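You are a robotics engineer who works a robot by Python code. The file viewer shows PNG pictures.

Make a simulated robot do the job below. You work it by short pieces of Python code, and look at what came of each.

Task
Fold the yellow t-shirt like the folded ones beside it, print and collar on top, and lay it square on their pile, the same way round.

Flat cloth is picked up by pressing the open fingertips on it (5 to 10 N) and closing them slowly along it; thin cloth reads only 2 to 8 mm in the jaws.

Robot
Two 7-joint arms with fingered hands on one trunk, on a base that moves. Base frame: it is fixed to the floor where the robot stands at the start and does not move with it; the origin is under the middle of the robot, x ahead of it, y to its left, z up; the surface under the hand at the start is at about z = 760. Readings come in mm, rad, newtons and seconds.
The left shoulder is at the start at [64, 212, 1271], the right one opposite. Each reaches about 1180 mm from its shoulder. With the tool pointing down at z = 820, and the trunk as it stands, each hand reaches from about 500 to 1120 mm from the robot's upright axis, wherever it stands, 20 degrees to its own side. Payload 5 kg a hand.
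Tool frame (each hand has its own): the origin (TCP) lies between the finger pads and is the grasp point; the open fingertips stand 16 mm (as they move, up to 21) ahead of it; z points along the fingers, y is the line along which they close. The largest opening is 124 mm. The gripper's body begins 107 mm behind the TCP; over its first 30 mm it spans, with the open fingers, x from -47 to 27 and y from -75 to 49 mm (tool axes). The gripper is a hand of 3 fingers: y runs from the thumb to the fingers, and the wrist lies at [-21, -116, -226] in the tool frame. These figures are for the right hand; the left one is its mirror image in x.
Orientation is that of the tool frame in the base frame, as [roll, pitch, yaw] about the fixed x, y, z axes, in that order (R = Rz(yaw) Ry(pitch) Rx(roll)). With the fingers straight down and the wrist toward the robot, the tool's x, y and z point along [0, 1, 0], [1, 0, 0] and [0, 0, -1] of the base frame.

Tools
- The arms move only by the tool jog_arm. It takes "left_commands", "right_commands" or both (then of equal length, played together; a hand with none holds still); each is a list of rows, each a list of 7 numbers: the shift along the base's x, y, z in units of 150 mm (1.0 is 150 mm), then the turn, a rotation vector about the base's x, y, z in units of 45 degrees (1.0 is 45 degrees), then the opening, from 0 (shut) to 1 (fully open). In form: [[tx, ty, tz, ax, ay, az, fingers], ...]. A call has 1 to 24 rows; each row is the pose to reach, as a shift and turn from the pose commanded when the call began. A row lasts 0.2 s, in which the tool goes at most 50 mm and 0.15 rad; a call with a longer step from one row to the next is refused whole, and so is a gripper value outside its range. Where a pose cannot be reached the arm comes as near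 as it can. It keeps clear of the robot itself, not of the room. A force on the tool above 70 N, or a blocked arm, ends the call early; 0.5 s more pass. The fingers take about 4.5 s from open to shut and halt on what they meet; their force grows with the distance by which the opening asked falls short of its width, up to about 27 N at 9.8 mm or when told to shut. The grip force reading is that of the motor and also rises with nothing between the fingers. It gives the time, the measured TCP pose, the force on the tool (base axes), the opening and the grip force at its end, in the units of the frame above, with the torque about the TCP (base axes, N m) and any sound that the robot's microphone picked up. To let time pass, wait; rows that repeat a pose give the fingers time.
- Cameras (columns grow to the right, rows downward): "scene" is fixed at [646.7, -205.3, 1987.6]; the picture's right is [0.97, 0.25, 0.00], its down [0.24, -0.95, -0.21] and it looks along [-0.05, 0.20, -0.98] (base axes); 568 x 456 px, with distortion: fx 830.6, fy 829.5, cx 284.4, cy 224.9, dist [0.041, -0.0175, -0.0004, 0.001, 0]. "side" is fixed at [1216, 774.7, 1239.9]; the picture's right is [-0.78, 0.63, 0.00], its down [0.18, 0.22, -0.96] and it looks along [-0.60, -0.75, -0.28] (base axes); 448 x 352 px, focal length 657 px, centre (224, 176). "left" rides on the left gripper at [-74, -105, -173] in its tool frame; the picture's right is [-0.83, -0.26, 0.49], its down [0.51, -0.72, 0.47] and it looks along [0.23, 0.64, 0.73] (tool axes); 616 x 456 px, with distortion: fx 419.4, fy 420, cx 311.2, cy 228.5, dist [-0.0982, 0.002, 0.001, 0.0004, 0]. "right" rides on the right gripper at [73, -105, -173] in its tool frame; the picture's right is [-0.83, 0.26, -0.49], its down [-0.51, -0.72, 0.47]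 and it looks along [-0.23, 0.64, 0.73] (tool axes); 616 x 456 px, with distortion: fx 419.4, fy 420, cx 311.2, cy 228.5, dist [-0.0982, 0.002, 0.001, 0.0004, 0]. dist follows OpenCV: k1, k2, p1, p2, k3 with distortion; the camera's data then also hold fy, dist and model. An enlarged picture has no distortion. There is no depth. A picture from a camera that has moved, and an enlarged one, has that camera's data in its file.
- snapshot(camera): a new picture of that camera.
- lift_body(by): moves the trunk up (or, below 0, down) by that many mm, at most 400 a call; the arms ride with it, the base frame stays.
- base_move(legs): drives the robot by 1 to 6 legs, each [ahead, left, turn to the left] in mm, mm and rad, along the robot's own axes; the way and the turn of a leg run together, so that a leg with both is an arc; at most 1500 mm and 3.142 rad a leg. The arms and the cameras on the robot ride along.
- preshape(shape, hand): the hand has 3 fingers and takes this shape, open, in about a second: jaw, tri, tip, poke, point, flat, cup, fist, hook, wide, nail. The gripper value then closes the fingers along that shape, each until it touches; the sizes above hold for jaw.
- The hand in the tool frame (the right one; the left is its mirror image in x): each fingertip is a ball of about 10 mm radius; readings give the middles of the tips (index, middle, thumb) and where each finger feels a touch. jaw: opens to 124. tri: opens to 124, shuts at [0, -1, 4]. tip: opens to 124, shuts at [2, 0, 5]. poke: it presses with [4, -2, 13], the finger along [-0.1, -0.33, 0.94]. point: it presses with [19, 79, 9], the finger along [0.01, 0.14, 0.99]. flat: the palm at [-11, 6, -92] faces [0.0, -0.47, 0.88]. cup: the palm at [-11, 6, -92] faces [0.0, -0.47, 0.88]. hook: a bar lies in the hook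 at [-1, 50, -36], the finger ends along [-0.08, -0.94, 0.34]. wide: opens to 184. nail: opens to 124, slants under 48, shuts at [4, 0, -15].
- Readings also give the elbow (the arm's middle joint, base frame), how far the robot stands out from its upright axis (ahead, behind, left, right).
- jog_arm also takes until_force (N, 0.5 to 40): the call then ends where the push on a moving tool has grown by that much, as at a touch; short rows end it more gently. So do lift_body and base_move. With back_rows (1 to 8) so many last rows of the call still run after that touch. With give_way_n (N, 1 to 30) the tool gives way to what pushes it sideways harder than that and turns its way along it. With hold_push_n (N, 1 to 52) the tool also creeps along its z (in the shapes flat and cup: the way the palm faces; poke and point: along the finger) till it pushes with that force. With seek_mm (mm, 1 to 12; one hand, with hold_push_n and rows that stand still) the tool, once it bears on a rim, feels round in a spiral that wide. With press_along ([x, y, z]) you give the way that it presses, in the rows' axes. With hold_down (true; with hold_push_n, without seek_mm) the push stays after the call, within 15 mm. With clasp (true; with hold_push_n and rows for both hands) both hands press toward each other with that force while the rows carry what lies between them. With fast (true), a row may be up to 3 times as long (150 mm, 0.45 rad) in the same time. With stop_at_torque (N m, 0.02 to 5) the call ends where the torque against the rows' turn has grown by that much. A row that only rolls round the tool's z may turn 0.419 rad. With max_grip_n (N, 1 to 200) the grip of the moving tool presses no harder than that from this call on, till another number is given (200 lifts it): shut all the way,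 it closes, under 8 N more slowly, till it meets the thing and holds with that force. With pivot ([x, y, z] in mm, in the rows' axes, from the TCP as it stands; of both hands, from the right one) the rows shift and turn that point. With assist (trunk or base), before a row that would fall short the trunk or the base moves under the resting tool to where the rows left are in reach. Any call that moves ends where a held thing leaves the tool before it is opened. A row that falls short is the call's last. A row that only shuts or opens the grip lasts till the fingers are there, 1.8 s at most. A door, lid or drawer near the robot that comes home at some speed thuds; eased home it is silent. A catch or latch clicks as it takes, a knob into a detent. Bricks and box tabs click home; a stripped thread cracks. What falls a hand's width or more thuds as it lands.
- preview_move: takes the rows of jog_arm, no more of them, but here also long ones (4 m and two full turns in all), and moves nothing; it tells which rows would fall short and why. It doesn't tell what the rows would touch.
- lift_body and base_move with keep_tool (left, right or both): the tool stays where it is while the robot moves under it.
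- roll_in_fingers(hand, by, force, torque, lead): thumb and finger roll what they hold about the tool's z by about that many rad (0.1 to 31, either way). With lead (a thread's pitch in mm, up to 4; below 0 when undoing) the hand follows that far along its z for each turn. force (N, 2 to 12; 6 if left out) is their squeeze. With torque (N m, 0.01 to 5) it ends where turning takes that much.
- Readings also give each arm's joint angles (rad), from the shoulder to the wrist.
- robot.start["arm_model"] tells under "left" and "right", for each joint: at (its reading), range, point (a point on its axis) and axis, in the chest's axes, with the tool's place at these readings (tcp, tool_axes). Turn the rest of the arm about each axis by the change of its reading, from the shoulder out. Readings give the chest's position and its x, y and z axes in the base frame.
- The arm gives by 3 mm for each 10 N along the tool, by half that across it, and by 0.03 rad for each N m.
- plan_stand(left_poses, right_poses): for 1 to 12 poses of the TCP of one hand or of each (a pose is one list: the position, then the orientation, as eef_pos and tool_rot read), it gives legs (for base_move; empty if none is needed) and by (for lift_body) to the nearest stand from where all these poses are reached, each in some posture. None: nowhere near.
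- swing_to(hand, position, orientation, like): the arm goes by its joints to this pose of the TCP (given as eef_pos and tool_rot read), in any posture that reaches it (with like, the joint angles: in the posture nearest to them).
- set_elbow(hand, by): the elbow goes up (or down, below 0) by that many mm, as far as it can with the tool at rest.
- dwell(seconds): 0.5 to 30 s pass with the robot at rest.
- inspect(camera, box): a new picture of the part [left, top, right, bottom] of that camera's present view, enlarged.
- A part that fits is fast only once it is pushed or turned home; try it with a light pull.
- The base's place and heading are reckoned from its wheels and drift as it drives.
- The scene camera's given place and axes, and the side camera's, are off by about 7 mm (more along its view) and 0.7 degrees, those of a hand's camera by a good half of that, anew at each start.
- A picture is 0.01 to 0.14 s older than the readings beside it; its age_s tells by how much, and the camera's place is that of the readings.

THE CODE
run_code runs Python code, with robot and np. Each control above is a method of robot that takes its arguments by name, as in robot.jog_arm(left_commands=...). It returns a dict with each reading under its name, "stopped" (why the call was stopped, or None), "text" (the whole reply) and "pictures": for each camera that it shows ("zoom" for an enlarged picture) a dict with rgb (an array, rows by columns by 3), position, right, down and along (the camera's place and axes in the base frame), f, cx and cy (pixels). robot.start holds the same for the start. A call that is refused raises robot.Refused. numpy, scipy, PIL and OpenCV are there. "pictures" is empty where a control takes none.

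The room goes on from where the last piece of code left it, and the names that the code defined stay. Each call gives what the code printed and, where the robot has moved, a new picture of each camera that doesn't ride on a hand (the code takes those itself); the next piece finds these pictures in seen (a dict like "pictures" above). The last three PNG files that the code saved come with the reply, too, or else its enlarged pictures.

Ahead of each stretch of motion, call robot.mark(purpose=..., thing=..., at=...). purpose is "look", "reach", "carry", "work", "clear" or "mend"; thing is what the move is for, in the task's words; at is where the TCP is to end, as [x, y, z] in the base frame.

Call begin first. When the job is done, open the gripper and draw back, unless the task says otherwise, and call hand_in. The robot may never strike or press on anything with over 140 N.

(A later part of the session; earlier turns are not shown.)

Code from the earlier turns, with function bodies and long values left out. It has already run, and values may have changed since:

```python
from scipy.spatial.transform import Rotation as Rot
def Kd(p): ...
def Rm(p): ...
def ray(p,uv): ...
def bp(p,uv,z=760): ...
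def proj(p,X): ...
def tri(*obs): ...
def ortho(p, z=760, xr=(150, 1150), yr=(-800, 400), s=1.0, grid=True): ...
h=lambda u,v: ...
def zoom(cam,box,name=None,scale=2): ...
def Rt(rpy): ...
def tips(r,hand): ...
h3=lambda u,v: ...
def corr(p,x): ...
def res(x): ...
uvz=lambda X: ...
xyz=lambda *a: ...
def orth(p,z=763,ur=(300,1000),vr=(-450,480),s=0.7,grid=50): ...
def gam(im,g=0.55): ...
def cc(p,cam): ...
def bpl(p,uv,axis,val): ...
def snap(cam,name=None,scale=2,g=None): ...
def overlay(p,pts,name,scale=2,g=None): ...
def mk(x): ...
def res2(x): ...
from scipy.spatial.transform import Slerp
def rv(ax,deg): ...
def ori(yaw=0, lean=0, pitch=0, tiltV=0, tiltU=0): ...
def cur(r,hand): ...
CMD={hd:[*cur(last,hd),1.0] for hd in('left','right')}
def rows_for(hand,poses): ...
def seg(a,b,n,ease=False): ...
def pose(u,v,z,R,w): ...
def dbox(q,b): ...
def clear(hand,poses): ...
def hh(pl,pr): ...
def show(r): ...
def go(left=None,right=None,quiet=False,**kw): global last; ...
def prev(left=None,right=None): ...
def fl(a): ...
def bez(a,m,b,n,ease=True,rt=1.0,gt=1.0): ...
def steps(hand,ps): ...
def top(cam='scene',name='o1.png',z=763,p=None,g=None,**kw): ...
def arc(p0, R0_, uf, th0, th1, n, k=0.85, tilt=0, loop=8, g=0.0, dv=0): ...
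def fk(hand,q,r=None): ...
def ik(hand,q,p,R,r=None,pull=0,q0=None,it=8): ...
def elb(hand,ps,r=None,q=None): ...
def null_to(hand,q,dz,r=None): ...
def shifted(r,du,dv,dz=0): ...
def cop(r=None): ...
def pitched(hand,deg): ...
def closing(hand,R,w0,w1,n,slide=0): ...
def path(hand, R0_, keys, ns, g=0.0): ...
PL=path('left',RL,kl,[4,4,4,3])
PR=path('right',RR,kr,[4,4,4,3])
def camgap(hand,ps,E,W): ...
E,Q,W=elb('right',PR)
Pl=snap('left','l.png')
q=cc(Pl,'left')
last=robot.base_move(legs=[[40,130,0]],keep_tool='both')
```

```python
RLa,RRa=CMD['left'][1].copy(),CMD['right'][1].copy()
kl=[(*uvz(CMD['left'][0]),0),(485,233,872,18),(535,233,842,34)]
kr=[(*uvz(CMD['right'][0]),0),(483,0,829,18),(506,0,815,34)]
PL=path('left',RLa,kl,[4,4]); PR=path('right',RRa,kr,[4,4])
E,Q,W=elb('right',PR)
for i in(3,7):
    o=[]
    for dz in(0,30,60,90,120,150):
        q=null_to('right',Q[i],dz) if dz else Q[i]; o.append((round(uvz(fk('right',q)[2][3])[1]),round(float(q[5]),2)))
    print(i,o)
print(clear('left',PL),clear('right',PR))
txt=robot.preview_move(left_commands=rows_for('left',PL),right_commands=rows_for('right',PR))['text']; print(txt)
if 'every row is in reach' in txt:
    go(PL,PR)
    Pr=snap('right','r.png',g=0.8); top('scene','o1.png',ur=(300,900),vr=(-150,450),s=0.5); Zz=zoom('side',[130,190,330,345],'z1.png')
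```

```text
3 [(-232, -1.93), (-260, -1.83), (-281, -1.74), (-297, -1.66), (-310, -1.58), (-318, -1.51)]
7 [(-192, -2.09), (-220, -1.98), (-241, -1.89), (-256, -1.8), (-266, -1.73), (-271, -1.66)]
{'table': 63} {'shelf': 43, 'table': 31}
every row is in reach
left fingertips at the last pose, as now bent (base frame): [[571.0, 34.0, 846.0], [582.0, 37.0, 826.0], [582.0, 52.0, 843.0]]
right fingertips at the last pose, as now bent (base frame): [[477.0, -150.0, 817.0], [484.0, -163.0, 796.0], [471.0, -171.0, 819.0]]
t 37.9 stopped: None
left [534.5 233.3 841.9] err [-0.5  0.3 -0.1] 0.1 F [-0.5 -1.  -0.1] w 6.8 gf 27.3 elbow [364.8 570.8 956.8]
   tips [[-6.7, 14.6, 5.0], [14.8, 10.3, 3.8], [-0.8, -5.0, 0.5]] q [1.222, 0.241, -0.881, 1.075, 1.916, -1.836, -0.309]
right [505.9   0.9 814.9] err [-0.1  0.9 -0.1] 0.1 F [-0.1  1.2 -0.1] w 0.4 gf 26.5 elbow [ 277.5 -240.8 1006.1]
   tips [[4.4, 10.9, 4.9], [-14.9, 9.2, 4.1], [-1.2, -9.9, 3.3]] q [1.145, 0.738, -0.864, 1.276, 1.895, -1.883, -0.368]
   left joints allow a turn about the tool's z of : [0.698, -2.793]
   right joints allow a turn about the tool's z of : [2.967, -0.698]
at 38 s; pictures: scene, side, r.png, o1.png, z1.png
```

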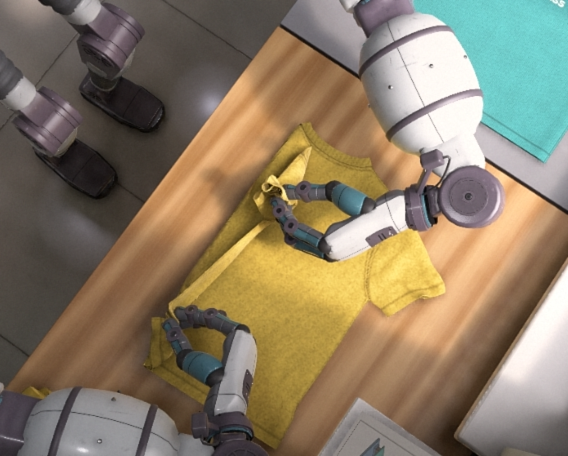

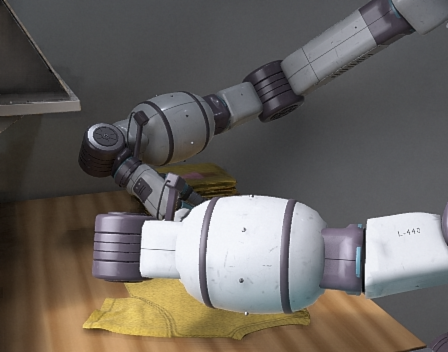

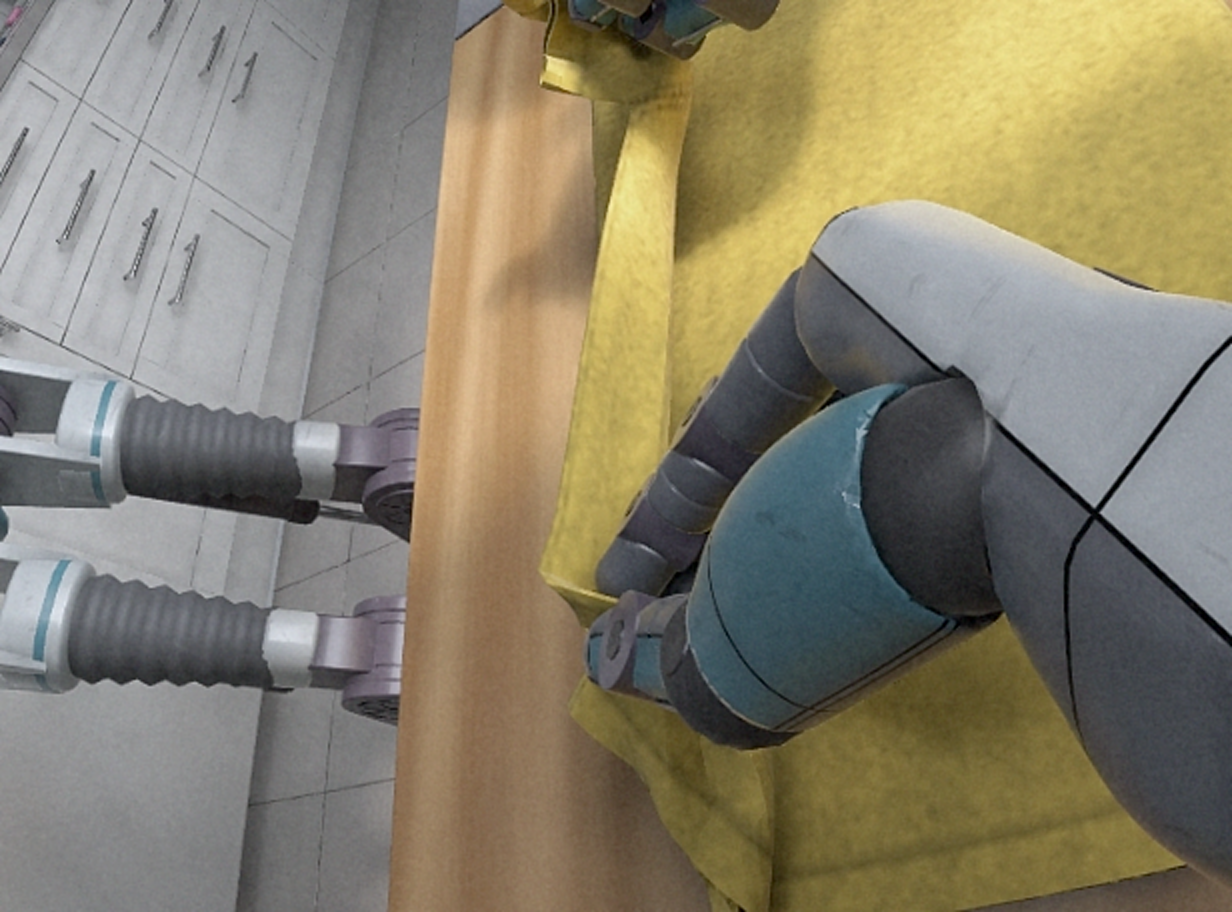

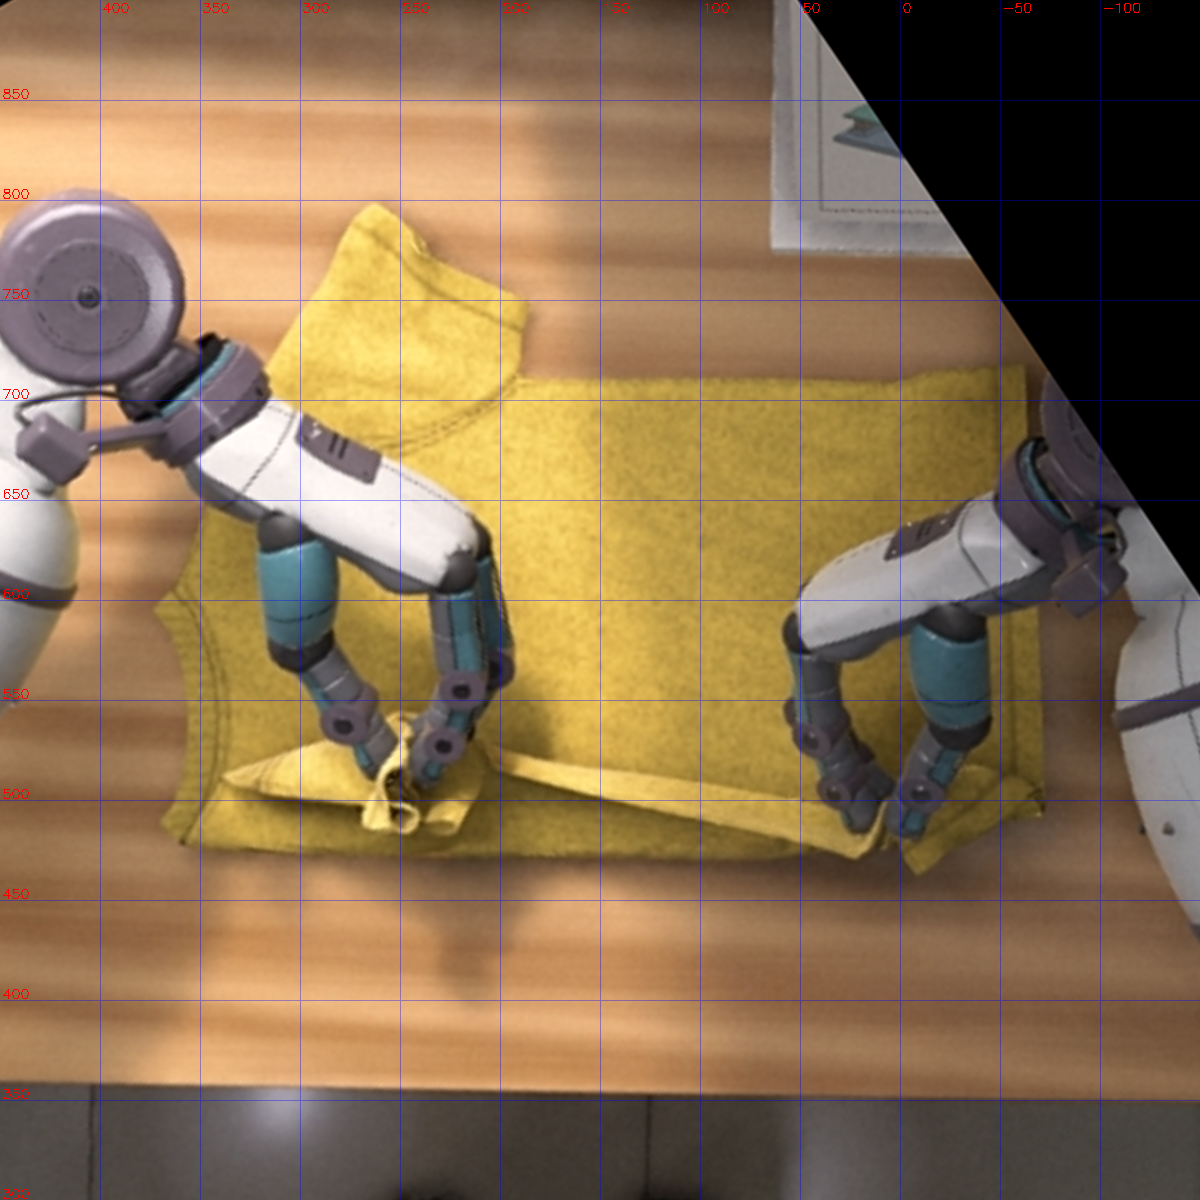

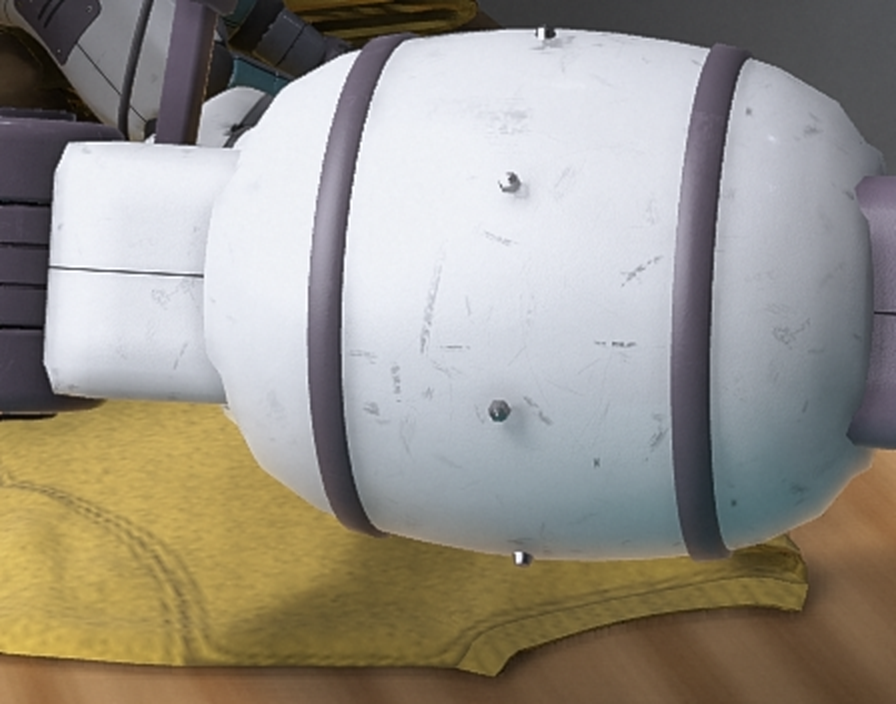

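```python
RLb,RRb=CMD['left'][1].copy(),CMD['right'][1].copy()
kl=[(*uvz(CMD['left'][0]),0),(547,231,815,4),(550,229,797,6)]
kr=[(*uvz(CMD['right'][0]),0),(509,-2,805,2),(510,-4,798,3)]
PL=path('left',RLb,kl,[3,2]); PR=path('right',RRb,kr,[3,2])
print(clear('left',PL),clear('right',PR))
E,Q,W=elb('left',PL); print(E[-1],W[-1],Q[-1])
txt=robot.preview_move(left_commands=rows_for('left',PL),right_commands=rows_for('right',PR))['text']; print(txt)
if 'every row is in reach' in txt:
    go(PL,PR)
    Pl=snap('left','l.png'); Pr=snap('right','r.png',g=0.8); top('scene','o1.png',ur=(400,750),vr=(-120,420),s=0.4)
```

```text
{'sill': 72, 'table': 13} {'shelf': 56, 'table': 11, 'pile': 74}
[379.9 523.2 964.7] [769.3 347.6 847.4] [ 1.3  0.1 -0.9  0.8  1.9 -1.9 -0.4]
every row is in reach
left fingertips at the last pose, as now bent (base frame): [[584.0, 25.0, 801.0], [593.0, 29.0, 781.0], [595.0, 43.0, 798.0]]
right fingertips at the last pose, as now bent (base frame): [[481.0, -157.0, 796.0], [484.0, -169.0, 780.0], [474.0, -177.0, 799.0]]
t 40.0 stopped: None
left [549.9 229.  797.3] err [-0.1  0.   0.3] 0.3 F [-0.2 -1.1  0.1] w 6.8 gf 27.4 elbow [389.1 534.8 978. ]
   tips [[-6.7, 14.6, 5.0], [14.8, 10.3, 3.8], [-0.8, -5.0, 0.5]] q [1.297, 0.169, -1.042, 0.789, 2.033, -1.85, -0.452]
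right [509.9  -3.1 798.2] err [-0.1  0.9  0.2] 0.3 F [0.2 1.3 0.5] w 0.0 gf 27.2 elbow [ 294.8 -239.1 1021.9]
   tips [[4.4, 10.9, 4.9], [-16.5, 7.6, 4.4], [-1.2, -9.9, 3.3]] q [1.222, 0.738, -1.025, 1.182, 1.981, -1.854, -0.424]
   left joints allow a turn about the tool's z of : [0.349, -2.618]
   right joints allow a turn about the tool's z of : [2.793, -0.524]
at 40 s; pictures: scene, side, l.png, r.png, o1.png
```

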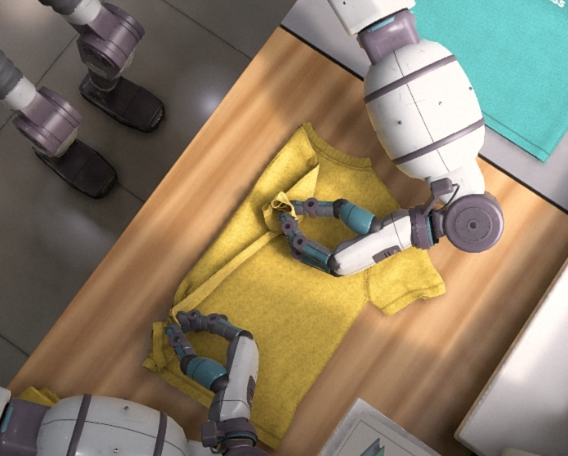

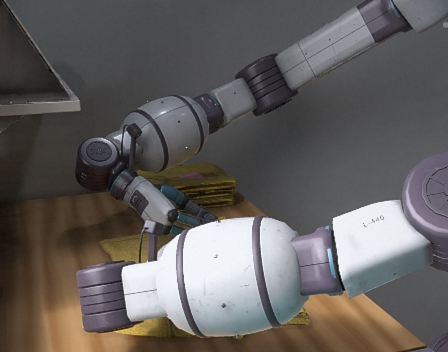

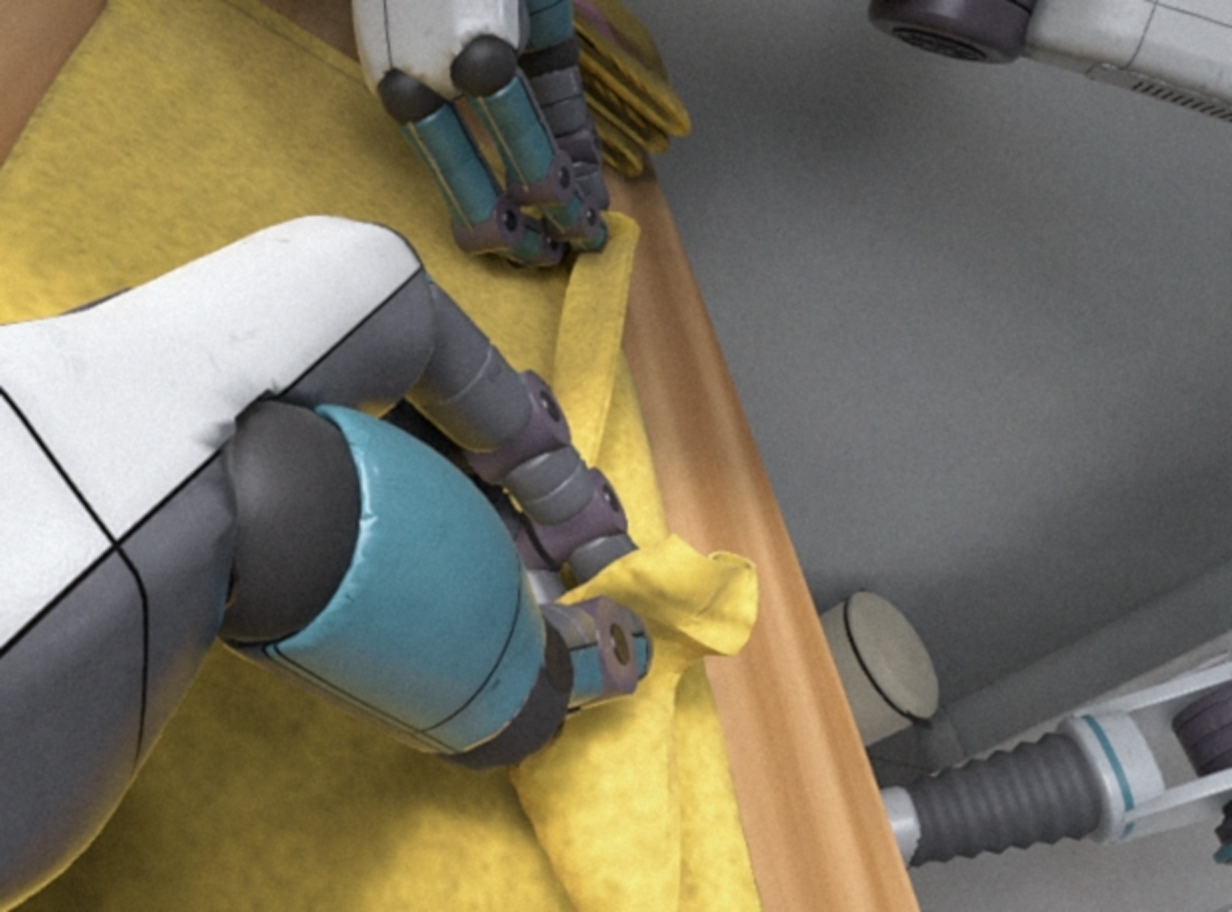

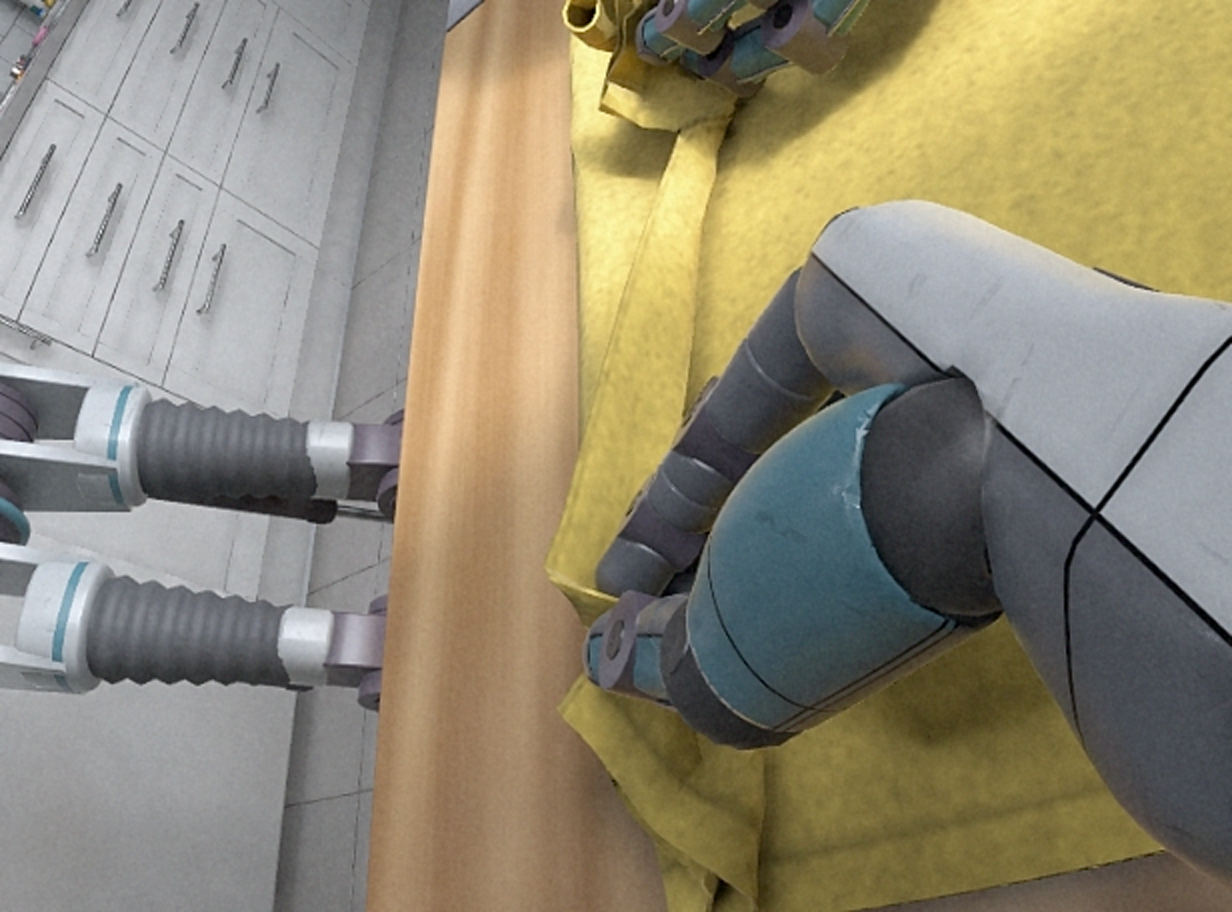

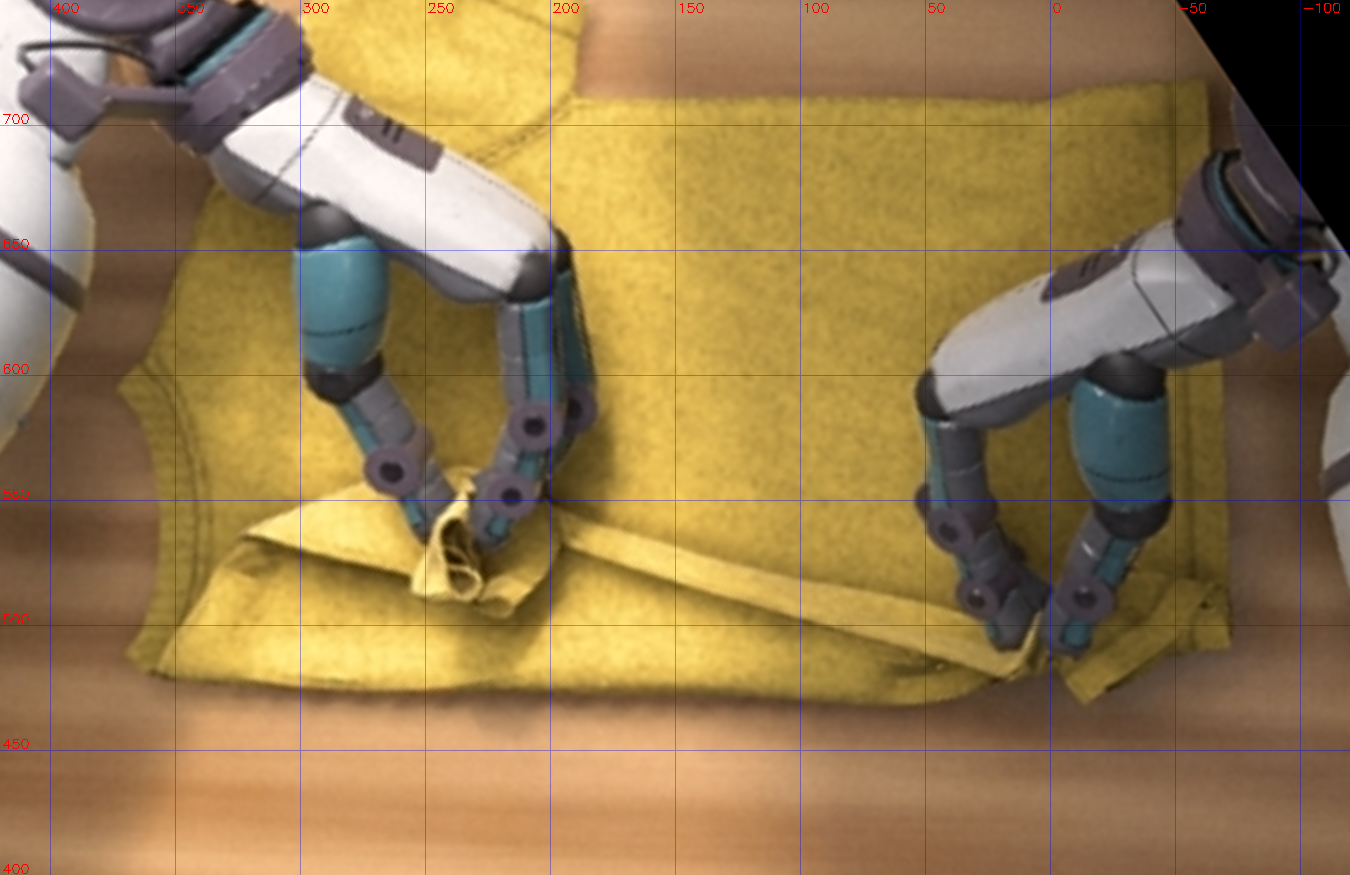

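```python
RLc,RRc=CMD['left'][1].copy(),CMD['right'][1].copy()
pl=seg(CMD['left'],pose(524,228,797,RLc,0),4); pr=seg(CMD['right'],pose(503,-5,798,RRc,0),4)
go(pl,pr)
top('scene','o1.png',ur=(400,750),vr=(-120,420),s=0.4)
```

```text
t 41.1 stopped: None
left [523.5 228.1 797.1] err [-0.5  0.1  0.1] 0.5 F [ 0.2 -0.9  0.5] w 6.8 gf 27.2 elbow [377.2 565.6 970. ]
   tips [[-6.7, 14.6, 5.0], [14.8, 10.3, 3.8], [-0.8, -5.0, 0.5]] q [1.272, 0.237, -1.103, 0.93, 2.093, -1.778, -0.408]
right [503.3  -4.3 798.3] err [0.3 0.7 0.3] 0.3 F [0.3 1.2 0.5] w 0.0 gf 26.7 elbow [ 289.5 -244.2 1022. ]
   tips [[4.4, 10.9, 4.9], [-16.5, 7.6, 4.4], [-1.2, -9.9, 3.3]] q [1.21, 0.752, -1.021, 1.208, 1.984, -1.847, -0.417]
   left joints allow a turn about the tool's z of : [0.524, -2.618]
   right joints allow a turn about the tool's z of : [2.967, -0.698]
at 41 s; pictures: scene, side, o1.png
```

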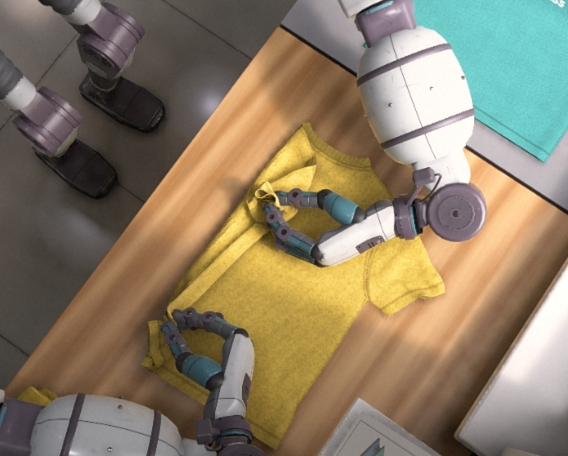

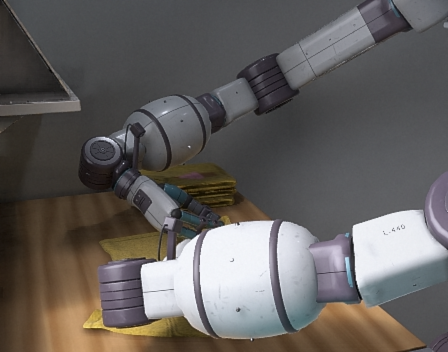

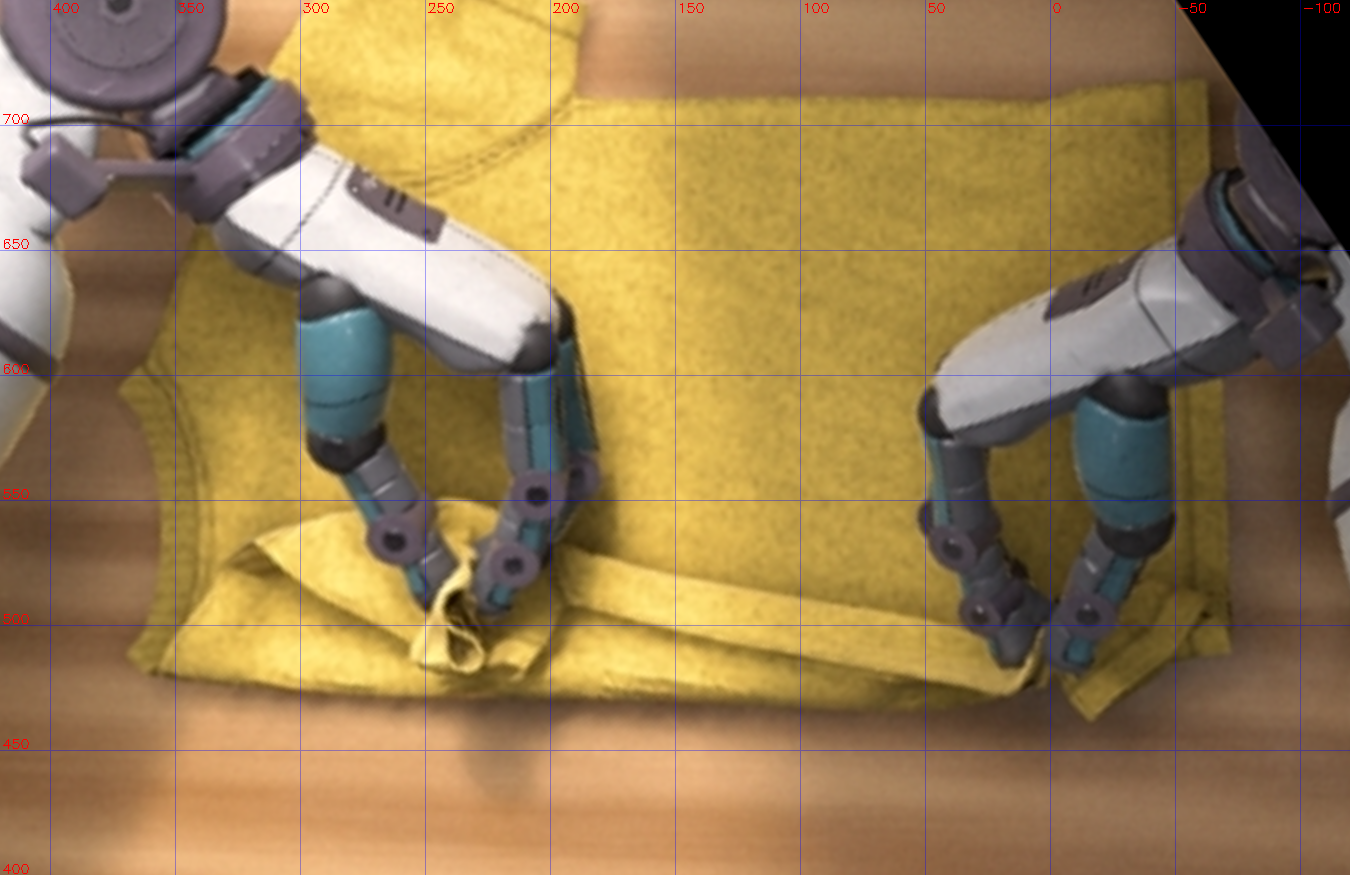

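```python
def rollback(hand,Rend,keys,ns):
    from scipy.interpolate import PchipInterpolator
    K=np.array(keys,float); t=np.r_[0,np.cumsum(ns)]; f=PchipInterpolator(t,K); sl=Slerp([0,1],Rot.from_matrix([CMD[hand][1],Rend]))
    return [(xyz(k[:3]),sl(np.clip(k[3],0,1)).as_matrix(),k[4]/124) for k in f(np.arange(1,t[-1]+1))]
kl=[(*uvz(CMD['left'][0]),0,0),(495,232,838,.27,0),(440,234,860,.55,0),(385,235,835,.82,0),(354,234,790,1,0)]
kr=[(*uvz(CMD['right'][0]),0,0),(485,-1,818,.27,0),(457,1,825,.55,0),(433,2,810,.82,0),(421,2,784,1,0)]
PL=rollback('left',ori(-85),kl,[3,3,3,3]); PR=rollback('right',ori(68),kr,[3,3,3,3])
print(steps('left',PL),steps('right',PR))
E,Q,W=elb('right',PR); print(E[[2,5,8,11]],Q[[2,5,8,11],5])
for dz in(-60,-100,-140):
    q=null_to('right',Q[5],dz); E2,Q2,W2=elb('right',PR[6:],q=q); print(dz,uvz(fk('right',q)[2][3]),round(q[5],2),E2[-1],Q2[-1][5])
```

```text
(np.float64(21.7), 0.123) (np.float64(10.4), 0.111)
[[ 239.9 -299.8 1049.2]
 [ 176.9 -349.6 1082.9]
 [ 116.8 -383.9 1122.3]
 [  85.4 -397.  1145.1]] [-1.6 -1.3 -1.  -0.7]
-60 [ 158.4 -323.5 1022.3] -1.5 [  49.3 -378.1 1079.6] -0.8937439567662999
-100 [ 148.8 -298.   982.2] -1.61 [  18.  -341.8 1009.4] -1.0885134258172444
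-140 [ 142.  -265.2  942.9] -1.74 [  -3.4 -289.8  943.4] -1.2838957082046005
at 41 s; pictures: none, as the robot has not moved
```

```python
robot.mark(purpose='mend',thing='yellow t-shirt: lay the doubled-back near flap flat again',at=fl(PR[-1][0]))
def elbow(hand,by):
    global last
    last=robot.set_elbow(hand=hand,by=by); print('elbow',uvz(last[hand+'_elbow']),last[hand+'_joint angles'],last['stopped'])
go(PL[:3],PR[:3],quiet=True); print(uvz(last['right_elbow']),last['right_joint angles'],last['stopped'],last['left_grip_width'],last['right_grip_width'])
if not last['stopped']:
    elbow('right',-115)
    E,Q,W=elb('right',PR[3:]); print(E[[0,2,5,8]],Q[[0,2,5,8],5])
    if E[:4,1].min()>-290:
        go(PL[3:7],PR[3:7])
        E,Q,W=elb('right',PR[7:]); print(E,Q[:,5])
```

```text
[ 239.5 -299.4 1048.1] [1.147, 0.913, -0.946, 1.543, 1.885, -1.618, -0.44] None 6.8 0.0
elbow [ 210.7 -227.8  941. ] [0.876, 0.675, -0.415, 1.541, 1.585, -1.936, -0.387] None
[[ 190.2 -241.3  942.6]
 [ 142.3 -267.8  945.8]
 [  60.8 -292.8  950. ]
 [  -2.4 -293.6  947.8]] [-1.9 -1.7 -1.5 -1.3]
t 45.1 stopped: None
left [420.3 234.5 856. ] err [-0.3  0.   0.1] 0.2 F [-0.3 -0.7  0.3] w 6.8 gf 26.5 elbow [315.6 735.9 997.2]
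   tips [[-6.7, 14.6, 5.0], [14.8, 10.3, 3.8], [-0.8, -5.0, 0.5]] q [1.227, 0.621, -1.11, 1.951, 1.58, -1.285, -0.234]
right [447.9   1.9 823. ] err [-0.3  0.5  0.5] 0.2 F [-0.5  1.  -0.3] w 0.0 gf 26.6 elbow [ 122.6 -310.1  984.9]
   tips [[2.9, 11.8, 5.2], [-16.2, 8.3, 4.3], [-0.9, -8.9, 2.0]] q [0.679, 0.913, -0.377, 1.939, 1.527, -1.525, -0.489]
   left joints allow a turn about the tool's z of : [2.967, -2.967]
   right joints allow a turn about the tool's z of : [3.142, -2.793]
[[  96.2 -321.3  991. ]
 [  72.1 -329.7  996.6]
 [  51.4 -335.3 1001.1]
 [  32.5 -338.6 1004. ]
 [  16.6 -339.5 1004.6]] [-1.4 -1.3 -1.2 -1.2 -1.1]
at 45 s; pictures: scene, side
```

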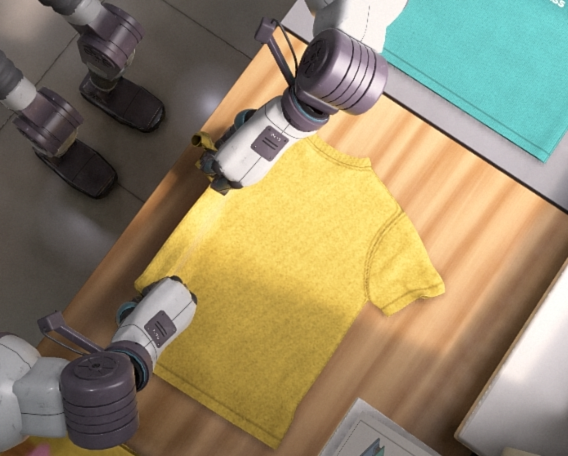

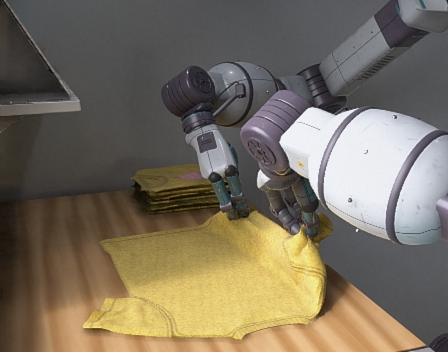

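```python
elbow('right',-105)
E,Q,W=elb('right',PR[7:]); print(E[-1],Q[-1,5])
if E[:,1].min()>-285:
    a=PL[-1]; b=PR[-1]; yd=b[1][:,1]
    pl=PL[7:]+[(a[0]+[0,0,-2*min(i,3)],a[1],min(60,5.5*i)/124) for i in range(1,12)]
    pr=PR[7:]+[(b[0]+[0,0,-2*min(i,2)]-yd*min(60,5.5*i)/2*0.9,b[1],min(60,5.5*i)/124) for i in range(1,12)]
    go(pl,pr)
    Pl=snap('left','l.png'); Pr=snap('right','r.png',g=0.8); top('scene','o1.png',ur=(280,850),vr=(-150,450),s=0.5)
```

```text
elbow [ 111.8 -204.9  882.9] [0.581, 0.593, -0.054, 1.937, 1.304, -1.871, -0.55] None
[ -13.5 -200.7  869. ] -1.5389538754838399
t 50.8 stopped: None
left [353.8 234.  784.2] err [-0.2  0.   0.2] 0.3 F [ 0.2  0.2 -0.1] w 54.2 gf 0.1 elbow [246.9 775.7 971. ]
   tips [[-9.5, 37.8, 4.7], [16.2, 39.0, 6.4], [-0.5, -39.6, 4.2]] q [1.061, 0.724, -1.244, 2.262, 0.918, -1.075, -0.134]
right [410.2 -22.8 780.4] err [-0.7  0.2  0.4] 0.3 F [-0.1 -0.   0.2] w 56.8 gf 0.1 elbow [ -30.1 -234.8  895.1]
   tips [[8.3, 38.7, 4.5], [-16.2, 38.9, 4.9], [-1.3, -40.3, 3.3]] q [0.211, 0.654, 0.115, 2.157, 1.203, -1.466, -0.846]
   left joints allow a turn about the tool's z of : [4.189, -2.269]
   right joints allow a turn about the tool's z of : [1.571, -3.142]
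at 53 s; pictures: scene, side, l.png, r.png, o1.png
```

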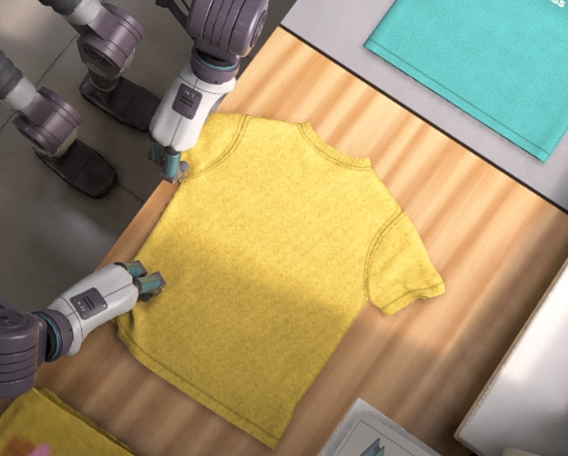

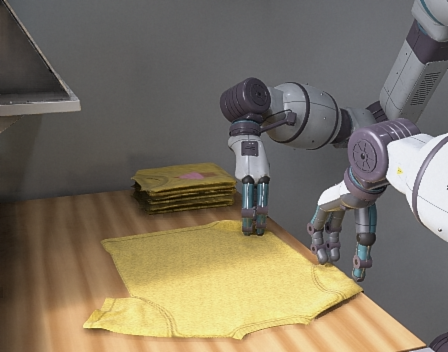

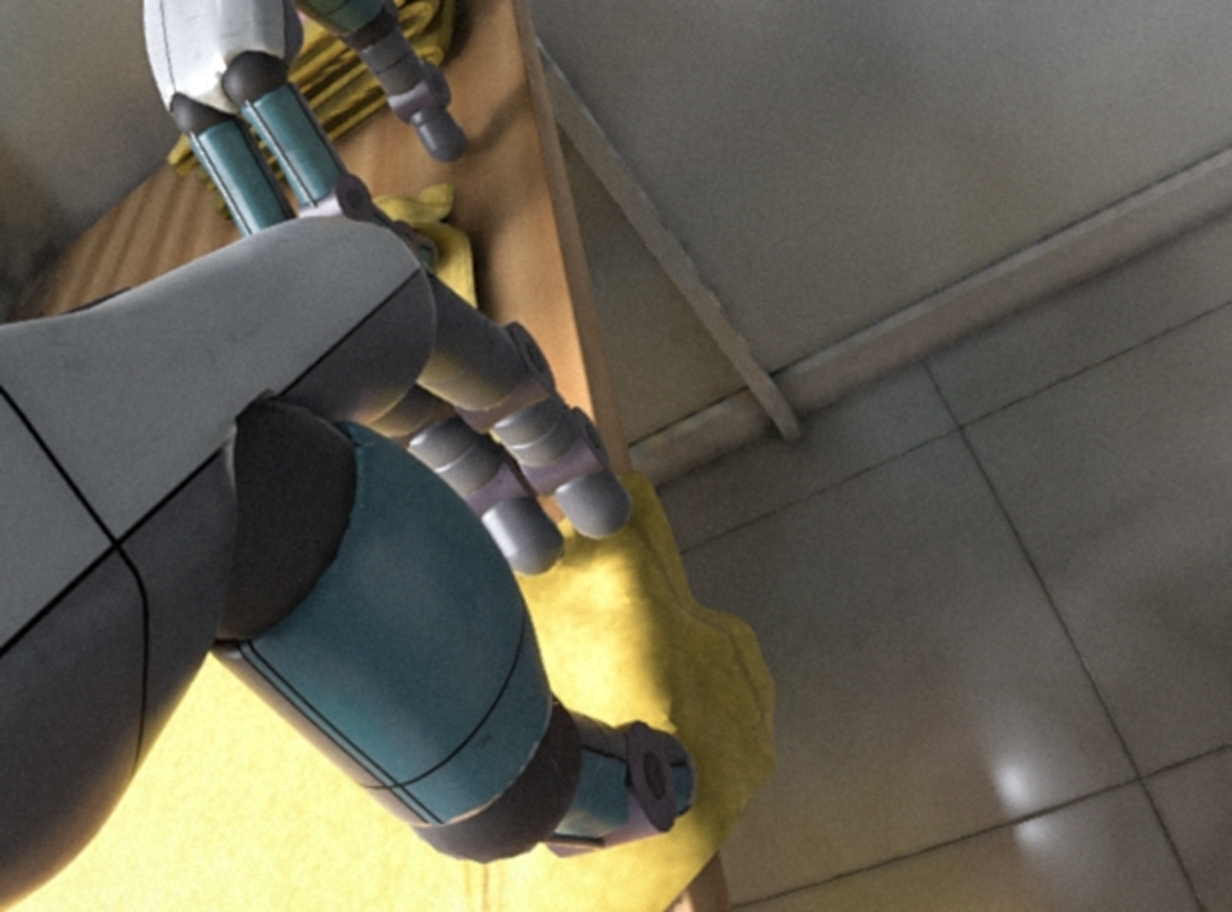

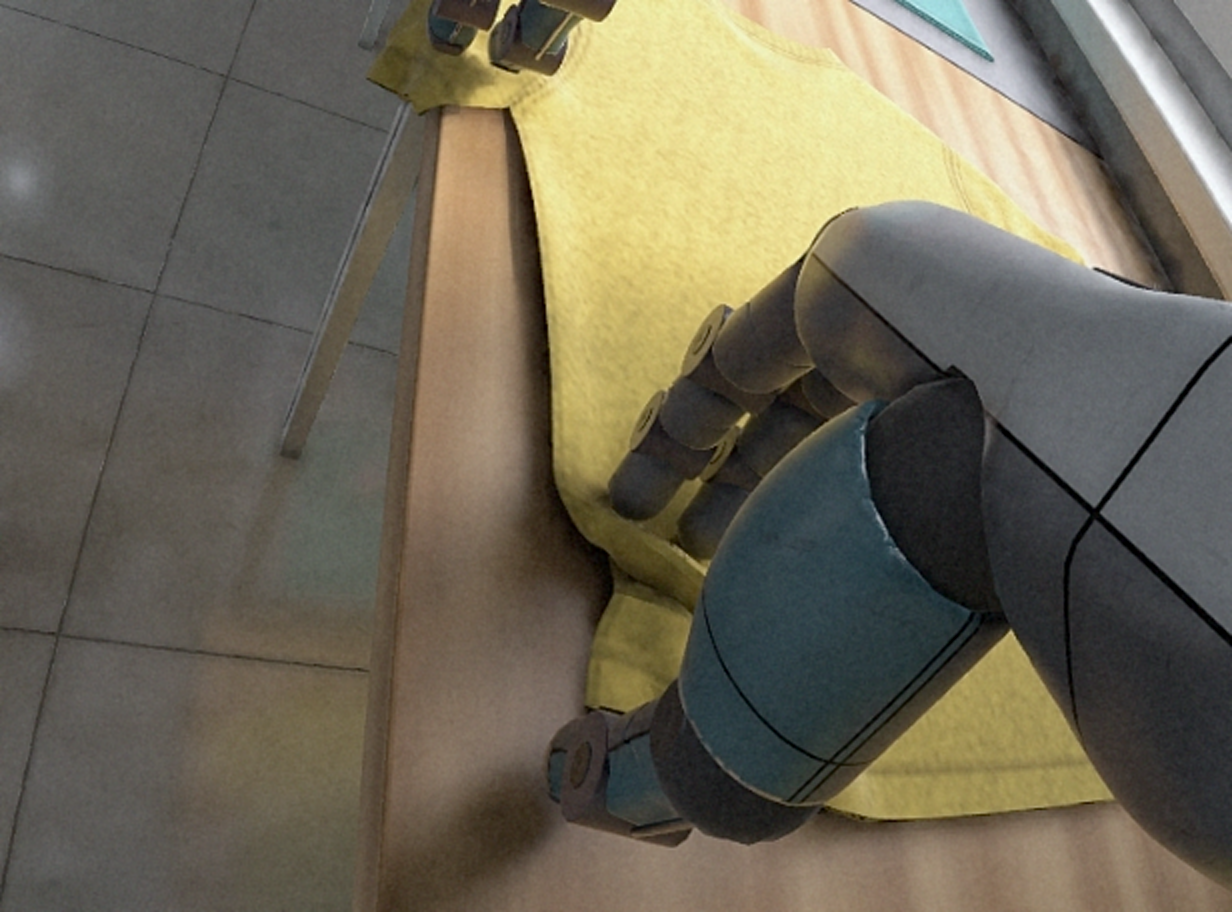

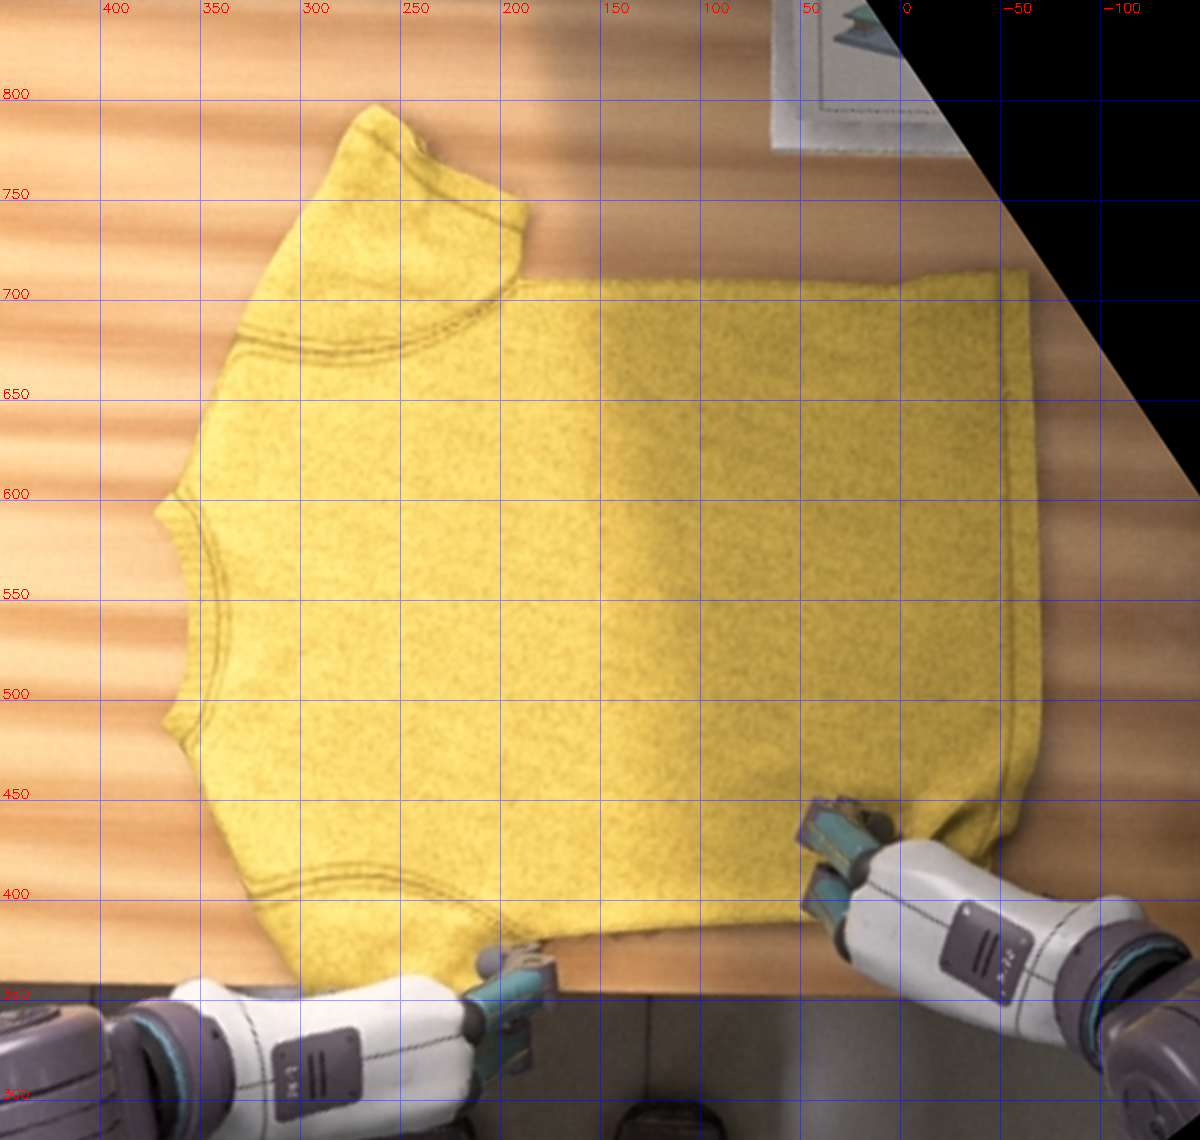

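```python
q=cc(snap('scene'),'scene')
def corner_pose(hand,corner,yaw,d_nail,w,z,outer='fingers',pitch=0):
    R=ori(yaw,0,pitch); y=uvz(ori(yaw)[:,1]); x_=uvz(ori(yaw)[:,0]); s=1 if hand=='right' else -1
    c=np.array([*corner,z],float)
    if outer=='fingers': p=c-y*(d_nail+4+w/2+9)+x_*3.5*s
    else: p=c+y*(d_nail+4+w/2+11)
    return (xyz(p),R,w/124)
hl=corner_pose('left',(797,262),2,16,46,797,pitch=0.4); hr=corner_pose('right',(715,-64),-45,14,40,800,pitch=0.8)
print(uvz(hl[0]),uvz(hr[0]))
pl=bez(CMD['left'],xyz(420,245,870),hl,18); pr=bez(CMD['right'],xyz(440,-23,860),hr,18)
E,Q,W=elb('right',pr); print(E[:,1].min(),E[-1],Q[-1],steps('left',pl),steps('right',pr),hh(pl,pr),clear('left',pl),clear('right',pr))
txt=robot.preview_move(left_commands=rows_for('left',pl),right_commands=rows_for('right',pr))['text']; print(txt)
if 'every row is in reach' in txt and E[:,1].min()>-285:
    robot.mark(purpose='reach',thing='yellow t-shirt: far sleeve tip and far hem corner',at=fl(hr[0]))
    go(pl,pr)
    Pl=snap('left'); Pr=snap('right')
    for hd,p,nm in(('left',Pl,'a1.png'),('right',Pr,'a2.png')):
        T=tips(last,hd); print(hd,uvz(T)); Td=T.copy(); Td[:,2]=762 if hd=='left' else 765
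        overlay(cc(p,hd),np.vstack([T,Td]),nm,g=0.8)
```

```text
[745.2 256.7 797. ] [684.2 -28.3 800. ]
-230.70087306662197 [189.3  21.6 825.7] [ 0.7  0.1 -0.   1.8 -0.4 -1.6  0.7] (np.float64(32.6), 0.105) (np.float64(23.9), 0.137) 33 {'table': 47} {'table': 43}
every row is in reach
left fingertips at the last pose, as now bent (base frame): [[823.0, -19.0, 792.0], [831.0, 4.0, 792.0], [749.0, 12.0, 793.0]]
right fingertips at the last pose, as now bent (base frame): [[663.0, -280.0, 796.0], [641.0, -292.0, 795.0], [619.0, -213.0, 796.0]]
t 57.2 stopped: None
left [745.3 257.1 797.4] err [0.2 0.4 0.4] 0.1 F [ 0.1  0.6 -0.8] w 46.6 gf 0.0 elbow [339.7 601.4 939.1]
   tips [[-8.9, 32.7, 5.6], [15.4, 33.0, 4.9], [0.2, -33.8, 3.9]] q [1.159, 0.305, -0.918, 1.593, 0.241, -1.415, 0.915]
right [684.7 -27.7 799.9] err [ 0.5  0.6 -0.1] 0.3 F [-0.1  0.1  1. ] w 40.4 gf 0.0 elbow [193.  -41.4 837. ]
   tips [[7.8, 28.3, 5.1], [-15.8, 30.1, 3.9], [-0.6, -29.5, 4.1]] q [0.742, 0.227, -0.155, 1.817, -0.255, -1.681, 0.841]
   left joints allow a turn about the tool's z of : [3.665, -1.571]
   right joints allow a turn about the tool's z of : [1.047, -4.363]
left [[778.3 249.3 792. ]
 [777.8 273.6 792.7]
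 [711.6 256.1 793.3]]
right [[710.3 -42.2 795.2]
 [694.9 -60.2 796.5]
 [663.5  -7.3 795.3]]
at 57 s; pictures: scene, side, a1.png, a2.png
```

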